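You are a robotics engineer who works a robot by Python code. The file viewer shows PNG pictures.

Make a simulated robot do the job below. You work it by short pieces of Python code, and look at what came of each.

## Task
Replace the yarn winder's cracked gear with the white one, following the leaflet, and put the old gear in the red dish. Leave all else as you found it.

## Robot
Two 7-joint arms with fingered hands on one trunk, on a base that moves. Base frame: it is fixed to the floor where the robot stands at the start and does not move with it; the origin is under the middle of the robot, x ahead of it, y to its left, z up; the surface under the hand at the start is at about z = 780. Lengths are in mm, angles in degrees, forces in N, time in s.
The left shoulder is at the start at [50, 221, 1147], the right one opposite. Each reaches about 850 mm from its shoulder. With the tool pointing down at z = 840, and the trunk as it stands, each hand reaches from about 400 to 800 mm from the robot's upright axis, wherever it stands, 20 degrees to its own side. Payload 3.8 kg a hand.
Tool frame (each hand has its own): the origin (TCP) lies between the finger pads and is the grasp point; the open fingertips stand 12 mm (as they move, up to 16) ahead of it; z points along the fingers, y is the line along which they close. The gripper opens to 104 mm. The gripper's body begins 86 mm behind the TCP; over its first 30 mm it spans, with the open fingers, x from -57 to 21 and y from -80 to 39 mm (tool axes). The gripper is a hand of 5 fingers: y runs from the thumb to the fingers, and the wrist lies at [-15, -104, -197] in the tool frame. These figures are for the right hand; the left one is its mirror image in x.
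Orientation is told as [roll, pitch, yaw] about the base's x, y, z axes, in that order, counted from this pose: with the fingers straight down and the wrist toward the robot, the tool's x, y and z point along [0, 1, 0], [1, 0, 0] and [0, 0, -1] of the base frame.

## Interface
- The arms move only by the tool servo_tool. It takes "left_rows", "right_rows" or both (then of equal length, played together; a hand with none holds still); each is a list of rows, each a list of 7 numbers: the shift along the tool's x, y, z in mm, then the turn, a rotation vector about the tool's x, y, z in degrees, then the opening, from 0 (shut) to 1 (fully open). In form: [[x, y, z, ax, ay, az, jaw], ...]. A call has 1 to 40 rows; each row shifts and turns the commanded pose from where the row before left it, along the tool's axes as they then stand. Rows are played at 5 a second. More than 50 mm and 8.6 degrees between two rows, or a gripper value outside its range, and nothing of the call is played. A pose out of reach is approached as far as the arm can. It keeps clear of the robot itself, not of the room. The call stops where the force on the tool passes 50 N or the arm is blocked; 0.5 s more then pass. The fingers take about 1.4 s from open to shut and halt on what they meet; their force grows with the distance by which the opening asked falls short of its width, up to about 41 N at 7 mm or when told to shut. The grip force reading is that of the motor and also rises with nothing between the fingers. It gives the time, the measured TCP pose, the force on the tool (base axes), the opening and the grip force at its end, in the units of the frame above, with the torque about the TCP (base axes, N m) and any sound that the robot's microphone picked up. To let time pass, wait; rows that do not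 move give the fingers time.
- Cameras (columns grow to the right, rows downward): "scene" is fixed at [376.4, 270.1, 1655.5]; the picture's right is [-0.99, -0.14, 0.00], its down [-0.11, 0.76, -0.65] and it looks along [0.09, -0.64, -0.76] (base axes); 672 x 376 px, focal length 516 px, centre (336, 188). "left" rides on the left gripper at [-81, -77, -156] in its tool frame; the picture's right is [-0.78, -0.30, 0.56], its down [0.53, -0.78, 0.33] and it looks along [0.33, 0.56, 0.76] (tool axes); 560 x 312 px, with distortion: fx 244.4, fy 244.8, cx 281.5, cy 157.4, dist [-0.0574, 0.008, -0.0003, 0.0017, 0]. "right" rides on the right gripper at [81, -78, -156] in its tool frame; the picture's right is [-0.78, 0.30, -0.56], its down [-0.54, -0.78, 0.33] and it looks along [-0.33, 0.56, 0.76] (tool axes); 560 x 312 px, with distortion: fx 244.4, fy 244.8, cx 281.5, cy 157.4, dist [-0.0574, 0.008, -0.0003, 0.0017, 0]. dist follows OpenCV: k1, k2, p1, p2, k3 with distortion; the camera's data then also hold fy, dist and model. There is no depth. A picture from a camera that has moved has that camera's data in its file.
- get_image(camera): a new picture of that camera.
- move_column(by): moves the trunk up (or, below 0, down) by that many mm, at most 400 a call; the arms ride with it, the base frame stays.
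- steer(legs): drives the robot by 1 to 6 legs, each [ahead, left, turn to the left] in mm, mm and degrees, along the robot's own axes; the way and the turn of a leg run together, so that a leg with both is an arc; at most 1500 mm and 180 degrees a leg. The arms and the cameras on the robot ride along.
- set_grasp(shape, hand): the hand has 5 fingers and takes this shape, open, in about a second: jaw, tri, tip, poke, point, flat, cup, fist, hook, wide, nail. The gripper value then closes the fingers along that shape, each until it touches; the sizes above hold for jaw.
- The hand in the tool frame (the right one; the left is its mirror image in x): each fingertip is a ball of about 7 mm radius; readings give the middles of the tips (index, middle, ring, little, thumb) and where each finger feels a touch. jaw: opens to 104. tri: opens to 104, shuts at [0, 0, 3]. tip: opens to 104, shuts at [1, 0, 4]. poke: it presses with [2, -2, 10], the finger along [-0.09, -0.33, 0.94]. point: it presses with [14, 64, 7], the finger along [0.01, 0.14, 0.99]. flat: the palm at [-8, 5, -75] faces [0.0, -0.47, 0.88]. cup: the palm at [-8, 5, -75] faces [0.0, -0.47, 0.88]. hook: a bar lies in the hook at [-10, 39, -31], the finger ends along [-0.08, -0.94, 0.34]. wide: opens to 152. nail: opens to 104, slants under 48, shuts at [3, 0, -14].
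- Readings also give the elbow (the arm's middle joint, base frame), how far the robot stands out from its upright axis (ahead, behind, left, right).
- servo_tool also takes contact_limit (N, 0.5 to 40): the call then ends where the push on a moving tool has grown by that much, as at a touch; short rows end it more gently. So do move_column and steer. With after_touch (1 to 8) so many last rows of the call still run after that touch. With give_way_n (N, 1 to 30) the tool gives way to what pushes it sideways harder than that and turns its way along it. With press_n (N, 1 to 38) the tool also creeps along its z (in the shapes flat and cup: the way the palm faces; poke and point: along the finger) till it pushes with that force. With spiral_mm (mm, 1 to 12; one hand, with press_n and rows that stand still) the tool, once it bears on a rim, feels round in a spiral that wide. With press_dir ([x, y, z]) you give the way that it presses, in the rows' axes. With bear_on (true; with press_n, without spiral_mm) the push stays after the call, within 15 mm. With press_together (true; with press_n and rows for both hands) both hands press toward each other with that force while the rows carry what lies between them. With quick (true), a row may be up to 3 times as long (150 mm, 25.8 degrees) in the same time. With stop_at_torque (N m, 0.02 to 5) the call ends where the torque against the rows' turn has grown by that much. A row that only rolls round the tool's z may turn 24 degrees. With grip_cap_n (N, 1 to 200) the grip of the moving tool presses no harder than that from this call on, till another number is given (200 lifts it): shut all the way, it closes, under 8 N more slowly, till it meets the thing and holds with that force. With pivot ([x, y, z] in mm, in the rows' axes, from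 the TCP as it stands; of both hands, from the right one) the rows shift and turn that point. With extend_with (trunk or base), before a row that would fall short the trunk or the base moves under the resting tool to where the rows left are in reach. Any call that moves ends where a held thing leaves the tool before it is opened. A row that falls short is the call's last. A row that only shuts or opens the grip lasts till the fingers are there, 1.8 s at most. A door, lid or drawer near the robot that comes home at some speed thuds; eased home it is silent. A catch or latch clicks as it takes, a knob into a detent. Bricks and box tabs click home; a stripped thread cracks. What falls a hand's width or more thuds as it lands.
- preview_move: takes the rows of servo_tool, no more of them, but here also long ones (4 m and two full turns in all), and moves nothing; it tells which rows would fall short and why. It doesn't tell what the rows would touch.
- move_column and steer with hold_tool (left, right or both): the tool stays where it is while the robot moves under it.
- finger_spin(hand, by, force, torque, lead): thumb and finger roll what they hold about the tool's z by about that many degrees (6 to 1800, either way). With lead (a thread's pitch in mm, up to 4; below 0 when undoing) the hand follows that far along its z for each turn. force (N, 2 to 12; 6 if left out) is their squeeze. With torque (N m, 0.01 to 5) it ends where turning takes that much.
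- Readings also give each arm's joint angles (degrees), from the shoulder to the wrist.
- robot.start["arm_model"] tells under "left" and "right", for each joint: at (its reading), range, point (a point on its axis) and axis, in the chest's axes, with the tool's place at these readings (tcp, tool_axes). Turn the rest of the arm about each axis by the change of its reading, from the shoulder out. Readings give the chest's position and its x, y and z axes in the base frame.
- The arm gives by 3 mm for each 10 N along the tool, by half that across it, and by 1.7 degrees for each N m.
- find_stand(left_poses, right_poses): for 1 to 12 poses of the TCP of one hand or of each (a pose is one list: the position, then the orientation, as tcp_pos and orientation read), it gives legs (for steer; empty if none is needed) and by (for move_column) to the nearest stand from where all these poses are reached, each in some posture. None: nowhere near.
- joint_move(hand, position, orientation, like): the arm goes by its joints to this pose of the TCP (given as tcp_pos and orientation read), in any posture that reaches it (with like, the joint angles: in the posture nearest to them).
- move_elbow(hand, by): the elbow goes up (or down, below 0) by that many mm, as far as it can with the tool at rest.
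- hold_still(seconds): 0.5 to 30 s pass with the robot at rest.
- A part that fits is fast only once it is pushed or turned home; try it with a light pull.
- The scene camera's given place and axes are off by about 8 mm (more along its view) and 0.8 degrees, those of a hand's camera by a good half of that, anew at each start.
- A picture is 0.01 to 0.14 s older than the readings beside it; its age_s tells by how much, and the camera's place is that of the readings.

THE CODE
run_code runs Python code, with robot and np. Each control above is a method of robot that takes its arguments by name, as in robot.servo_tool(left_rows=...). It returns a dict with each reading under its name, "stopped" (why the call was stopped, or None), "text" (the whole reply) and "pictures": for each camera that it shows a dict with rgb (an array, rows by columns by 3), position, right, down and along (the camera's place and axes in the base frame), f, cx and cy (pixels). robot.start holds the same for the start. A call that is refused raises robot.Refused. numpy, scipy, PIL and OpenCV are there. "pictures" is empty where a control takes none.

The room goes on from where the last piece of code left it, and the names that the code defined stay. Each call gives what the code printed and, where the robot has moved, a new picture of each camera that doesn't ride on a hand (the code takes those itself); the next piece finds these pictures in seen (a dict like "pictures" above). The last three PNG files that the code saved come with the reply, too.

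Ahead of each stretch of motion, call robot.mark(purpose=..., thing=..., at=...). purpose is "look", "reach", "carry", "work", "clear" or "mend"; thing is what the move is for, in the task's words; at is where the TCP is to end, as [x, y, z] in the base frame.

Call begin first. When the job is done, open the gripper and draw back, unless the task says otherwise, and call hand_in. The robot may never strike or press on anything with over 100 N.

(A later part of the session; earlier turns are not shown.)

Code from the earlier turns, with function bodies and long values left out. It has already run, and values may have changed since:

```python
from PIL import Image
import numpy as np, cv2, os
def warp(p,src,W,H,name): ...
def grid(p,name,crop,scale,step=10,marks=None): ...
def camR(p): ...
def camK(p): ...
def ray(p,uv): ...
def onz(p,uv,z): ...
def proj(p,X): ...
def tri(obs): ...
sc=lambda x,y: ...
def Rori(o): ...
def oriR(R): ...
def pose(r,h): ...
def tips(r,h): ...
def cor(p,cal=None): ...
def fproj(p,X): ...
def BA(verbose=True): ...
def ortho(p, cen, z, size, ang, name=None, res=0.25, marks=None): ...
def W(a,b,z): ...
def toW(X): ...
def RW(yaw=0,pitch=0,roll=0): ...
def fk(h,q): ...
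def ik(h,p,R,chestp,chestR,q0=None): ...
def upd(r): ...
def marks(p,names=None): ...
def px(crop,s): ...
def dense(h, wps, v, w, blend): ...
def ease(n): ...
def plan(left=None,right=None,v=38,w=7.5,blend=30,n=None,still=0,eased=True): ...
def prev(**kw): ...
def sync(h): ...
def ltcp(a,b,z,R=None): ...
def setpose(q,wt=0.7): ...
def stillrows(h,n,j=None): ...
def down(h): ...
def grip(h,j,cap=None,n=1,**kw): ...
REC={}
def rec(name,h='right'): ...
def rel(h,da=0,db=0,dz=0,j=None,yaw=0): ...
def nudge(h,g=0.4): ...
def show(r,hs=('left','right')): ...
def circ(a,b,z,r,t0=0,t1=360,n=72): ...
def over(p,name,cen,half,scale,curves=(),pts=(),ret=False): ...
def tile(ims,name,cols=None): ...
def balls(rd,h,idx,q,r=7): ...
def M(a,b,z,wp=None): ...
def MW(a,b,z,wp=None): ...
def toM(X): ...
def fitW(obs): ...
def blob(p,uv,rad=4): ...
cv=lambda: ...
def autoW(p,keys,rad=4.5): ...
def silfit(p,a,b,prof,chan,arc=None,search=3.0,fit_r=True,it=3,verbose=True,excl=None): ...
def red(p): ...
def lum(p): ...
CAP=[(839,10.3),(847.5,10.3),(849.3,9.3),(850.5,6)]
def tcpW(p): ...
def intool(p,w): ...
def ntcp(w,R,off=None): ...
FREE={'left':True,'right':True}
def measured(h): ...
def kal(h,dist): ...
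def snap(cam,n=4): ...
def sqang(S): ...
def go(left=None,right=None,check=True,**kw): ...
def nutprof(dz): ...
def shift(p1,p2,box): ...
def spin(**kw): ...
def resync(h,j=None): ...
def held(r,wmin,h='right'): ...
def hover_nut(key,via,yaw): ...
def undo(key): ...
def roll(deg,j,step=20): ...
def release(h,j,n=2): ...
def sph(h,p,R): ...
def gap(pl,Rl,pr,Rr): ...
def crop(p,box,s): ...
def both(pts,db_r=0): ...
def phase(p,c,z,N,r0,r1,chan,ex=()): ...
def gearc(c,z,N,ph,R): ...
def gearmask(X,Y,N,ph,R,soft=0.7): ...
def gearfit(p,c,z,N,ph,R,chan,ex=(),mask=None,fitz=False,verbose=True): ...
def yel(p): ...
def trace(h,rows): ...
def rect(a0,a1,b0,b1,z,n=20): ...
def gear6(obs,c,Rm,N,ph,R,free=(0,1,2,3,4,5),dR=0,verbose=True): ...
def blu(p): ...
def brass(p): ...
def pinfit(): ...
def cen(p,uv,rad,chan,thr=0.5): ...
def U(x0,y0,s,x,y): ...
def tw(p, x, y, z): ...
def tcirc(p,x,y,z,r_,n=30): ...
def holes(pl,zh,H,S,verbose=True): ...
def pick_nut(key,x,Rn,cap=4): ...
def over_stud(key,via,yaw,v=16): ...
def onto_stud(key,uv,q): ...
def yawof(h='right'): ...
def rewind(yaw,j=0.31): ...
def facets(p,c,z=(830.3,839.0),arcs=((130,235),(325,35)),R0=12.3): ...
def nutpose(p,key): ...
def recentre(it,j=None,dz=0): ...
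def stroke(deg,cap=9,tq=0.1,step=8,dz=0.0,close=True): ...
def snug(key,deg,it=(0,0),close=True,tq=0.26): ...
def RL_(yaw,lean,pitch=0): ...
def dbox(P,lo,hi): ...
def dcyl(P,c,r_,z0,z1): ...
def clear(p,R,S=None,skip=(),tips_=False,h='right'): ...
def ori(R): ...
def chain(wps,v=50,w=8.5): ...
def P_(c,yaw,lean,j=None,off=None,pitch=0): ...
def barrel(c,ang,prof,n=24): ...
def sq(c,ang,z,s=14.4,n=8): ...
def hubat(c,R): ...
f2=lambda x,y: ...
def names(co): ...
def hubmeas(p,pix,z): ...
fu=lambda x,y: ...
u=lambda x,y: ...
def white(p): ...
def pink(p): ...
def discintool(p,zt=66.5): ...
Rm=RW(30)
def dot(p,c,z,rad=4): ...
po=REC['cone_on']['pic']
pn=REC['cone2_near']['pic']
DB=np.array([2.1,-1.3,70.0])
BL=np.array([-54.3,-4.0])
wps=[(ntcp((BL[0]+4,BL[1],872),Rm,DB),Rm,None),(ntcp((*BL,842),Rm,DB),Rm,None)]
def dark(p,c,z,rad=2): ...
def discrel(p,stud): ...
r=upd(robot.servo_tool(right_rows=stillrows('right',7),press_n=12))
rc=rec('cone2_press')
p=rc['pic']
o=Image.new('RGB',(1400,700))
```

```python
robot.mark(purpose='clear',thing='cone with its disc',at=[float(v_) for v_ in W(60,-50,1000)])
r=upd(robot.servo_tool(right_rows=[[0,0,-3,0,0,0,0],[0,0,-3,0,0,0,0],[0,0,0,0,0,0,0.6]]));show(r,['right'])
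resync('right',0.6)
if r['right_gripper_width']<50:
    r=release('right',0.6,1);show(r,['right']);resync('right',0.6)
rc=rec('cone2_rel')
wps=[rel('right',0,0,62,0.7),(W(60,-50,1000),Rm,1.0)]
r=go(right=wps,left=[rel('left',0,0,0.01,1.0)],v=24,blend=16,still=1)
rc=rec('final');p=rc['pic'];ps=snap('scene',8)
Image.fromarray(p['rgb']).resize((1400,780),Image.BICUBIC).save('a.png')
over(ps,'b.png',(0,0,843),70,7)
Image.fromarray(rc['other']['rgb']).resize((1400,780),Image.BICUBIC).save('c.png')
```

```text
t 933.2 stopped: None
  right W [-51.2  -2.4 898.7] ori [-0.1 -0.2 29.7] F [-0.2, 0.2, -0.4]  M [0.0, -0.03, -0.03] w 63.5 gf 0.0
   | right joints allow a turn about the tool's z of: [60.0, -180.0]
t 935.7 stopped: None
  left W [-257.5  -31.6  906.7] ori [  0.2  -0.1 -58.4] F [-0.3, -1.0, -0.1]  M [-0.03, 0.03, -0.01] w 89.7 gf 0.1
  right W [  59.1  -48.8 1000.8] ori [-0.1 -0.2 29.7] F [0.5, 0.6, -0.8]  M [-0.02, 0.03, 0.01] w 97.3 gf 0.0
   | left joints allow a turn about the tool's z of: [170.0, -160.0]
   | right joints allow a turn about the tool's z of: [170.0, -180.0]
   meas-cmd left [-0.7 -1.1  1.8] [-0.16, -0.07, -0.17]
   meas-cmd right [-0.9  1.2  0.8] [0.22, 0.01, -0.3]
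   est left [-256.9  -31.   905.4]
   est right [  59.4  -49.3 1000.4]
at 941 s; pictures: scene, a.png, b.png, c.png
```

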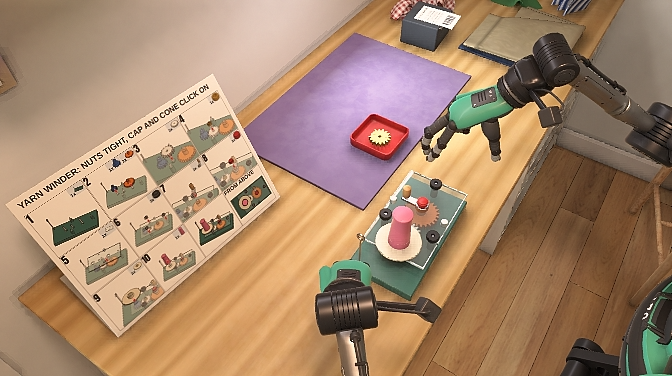

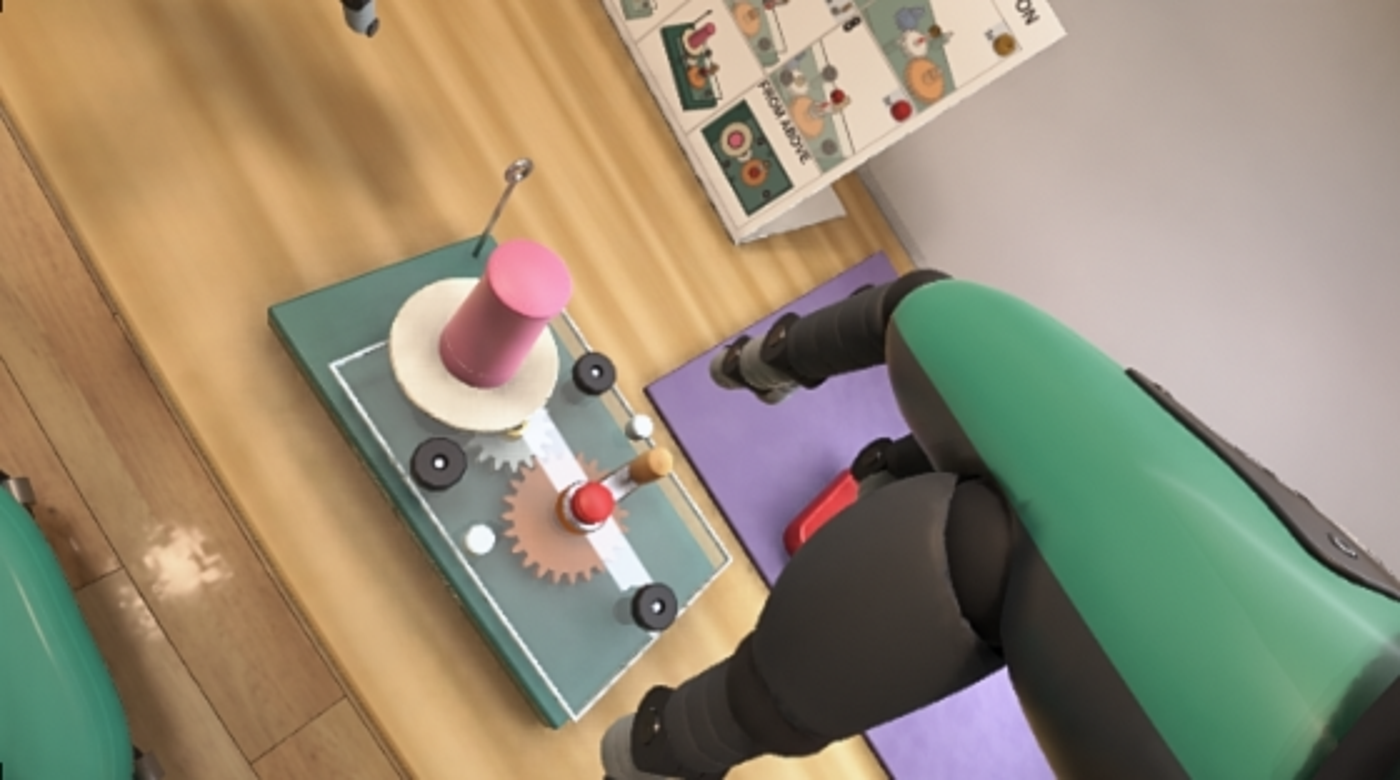

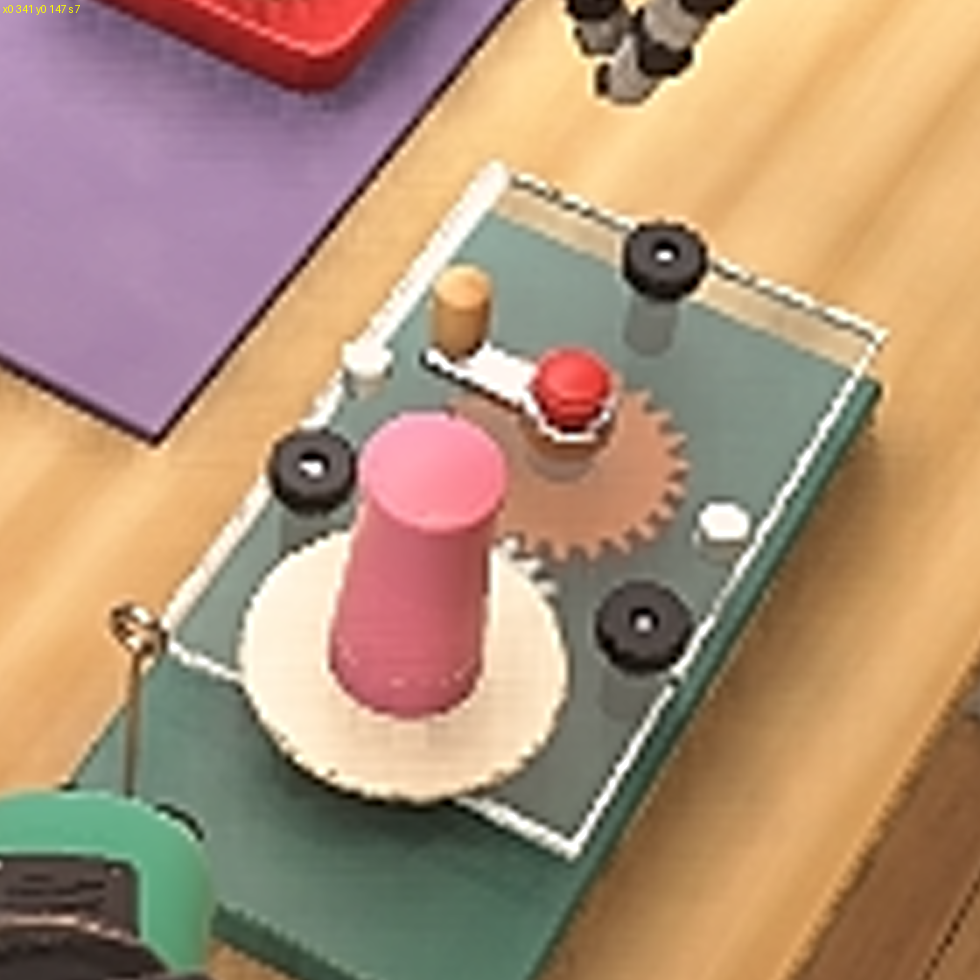

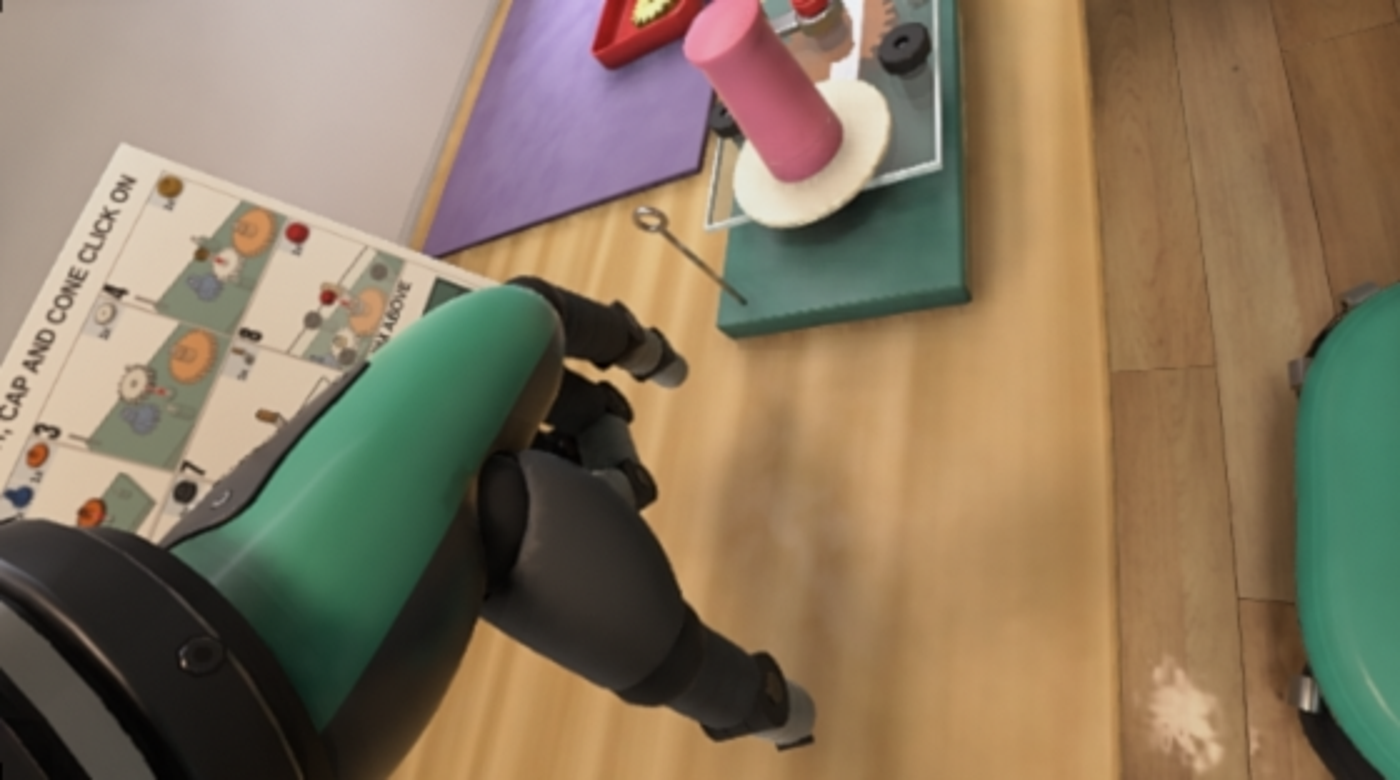

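```python
s0=robot.start['pictures']['scene']
o=Image.new('RGB',(1344,1504))
o.paste(Image.fromarray(s0['rgb']).resize((1344,752),Image.BICUBIC),(0,0));o.paste(Image.fromarray(ps['rgb']).resize((1344,752),Image.BICUBIC),(0,752));o.save('a.png')
o=Image.new('RGB',(1440,1000))
o.paste(crop(s0,(340,105,484,305),5),(0,0));o.paste(crop(ps,(340,105,484,305),5),(720,0));o.save('b.png')
p=REC['final']['pic']
x=silfit(p,-54.5,-4,[(832.3,44.8),(832.8,44.8)],white(p),arc=[(70,250)],search=3)
y=silfit(p,-54.5,-4,[(916.5,18.5),(917,18.5)],pink(p),arc=[(220,360),(0,40)],search=4)
z=silfit(p,47.3,-0.1,CAP,red(p),search=2)
over(p,'c.png',(-5,-2,850),75,6.5,curves=[circ(-54.5,-4,832.8,44.8),circ(-54.5,-4,917,18.5),circ(47.3,-0.1,839,10.3,n=36)])
```

```text
fit right [-54.33, -4.01, -0.24] n 58 mad 0.11
  fit right [-53.92, -4.37, 0.64] n 62 mad 0.10
  fit right [47.62, 0.31, -0.18] n 122 mad 0.10
at 941 s; pictures: a.png, b.png, c.png
```

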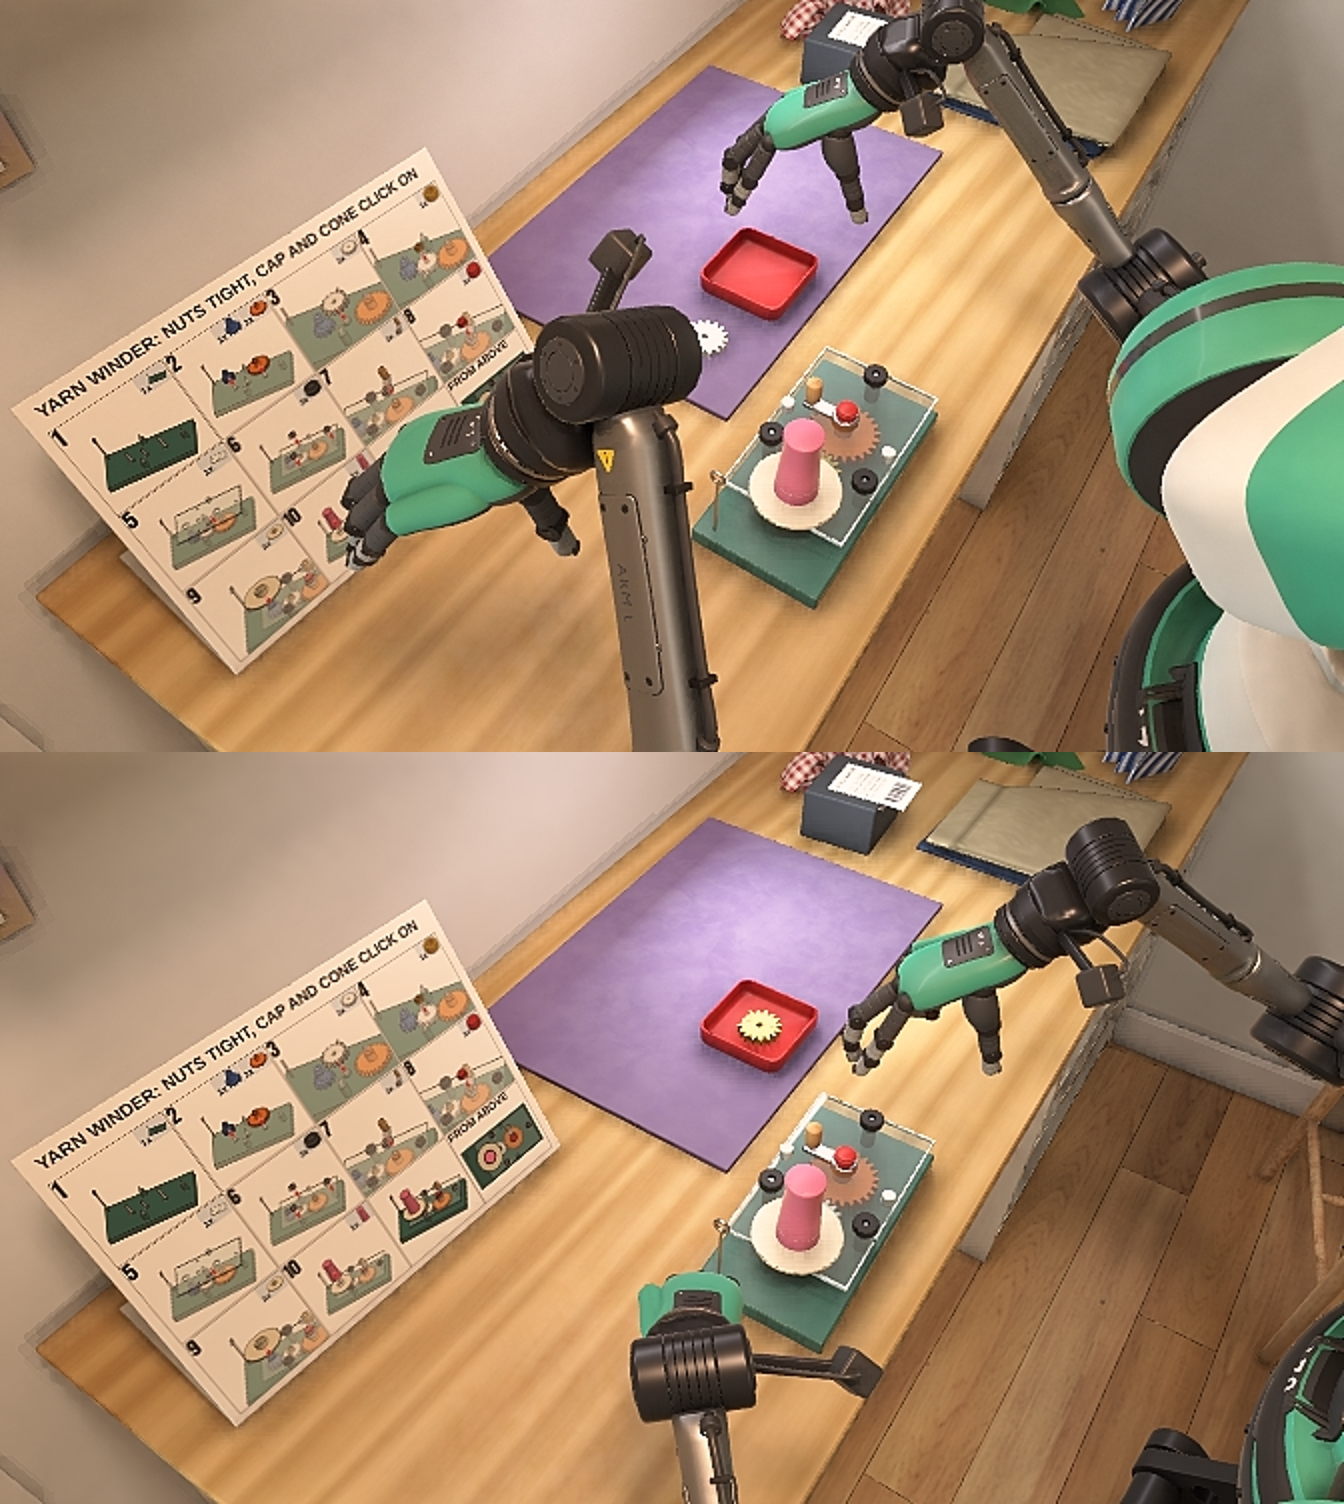

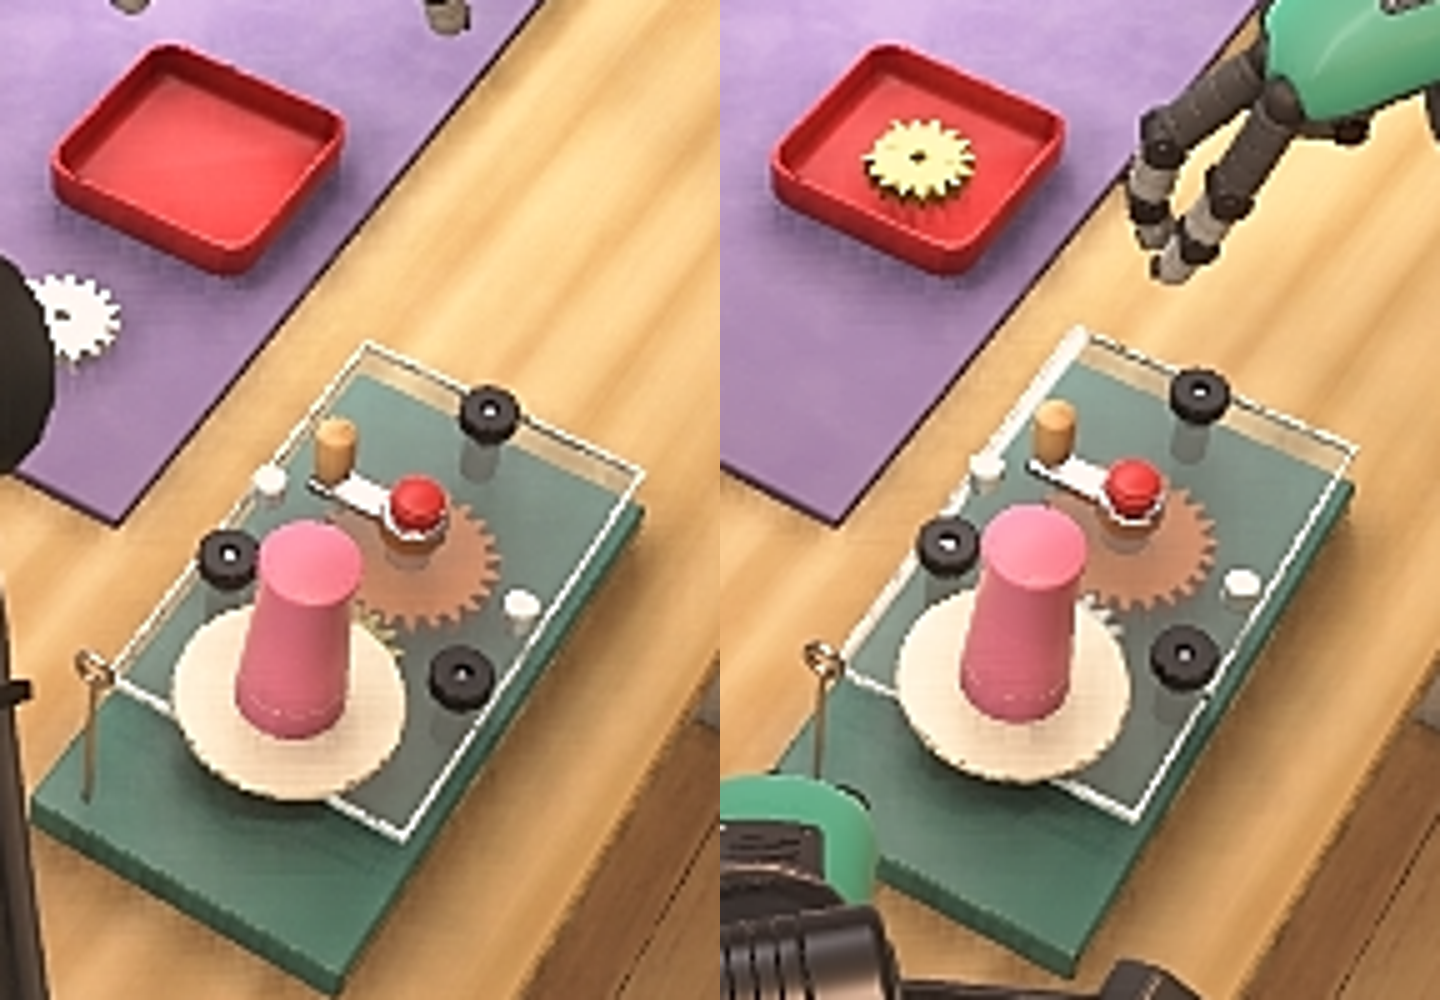

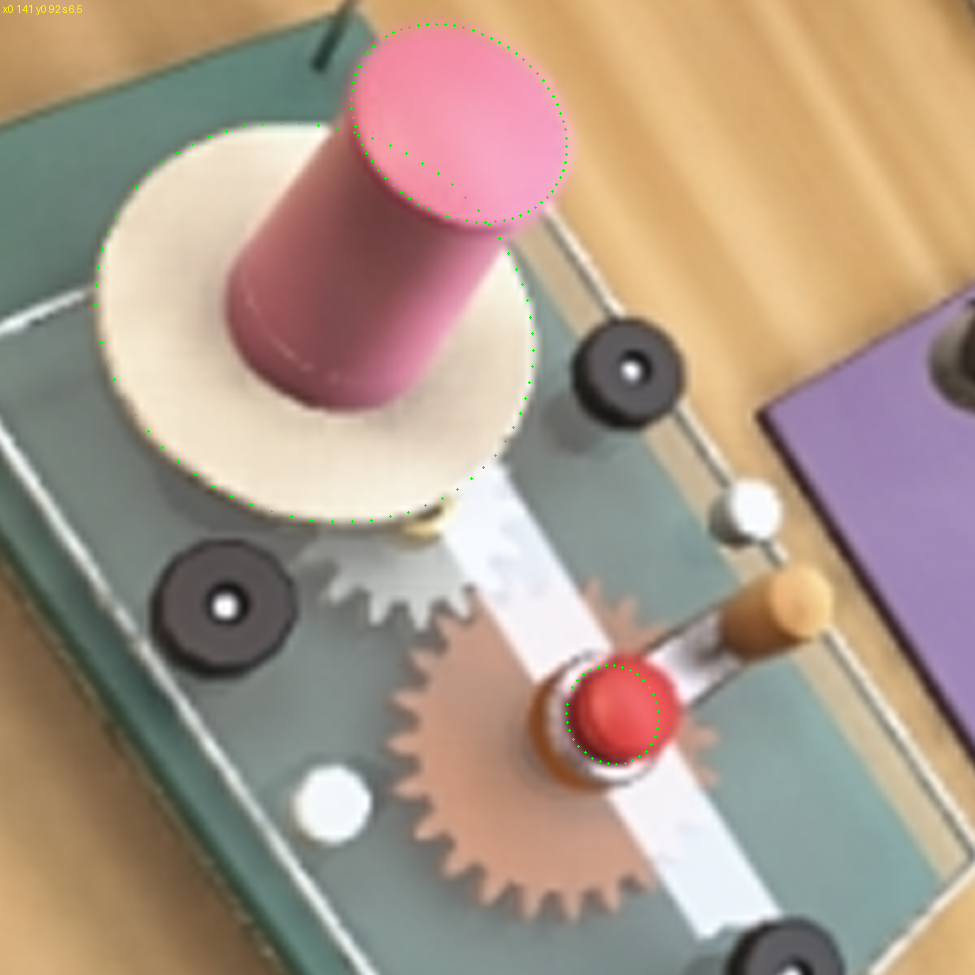

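Request:
hand_in()

```text
Handed in.
```

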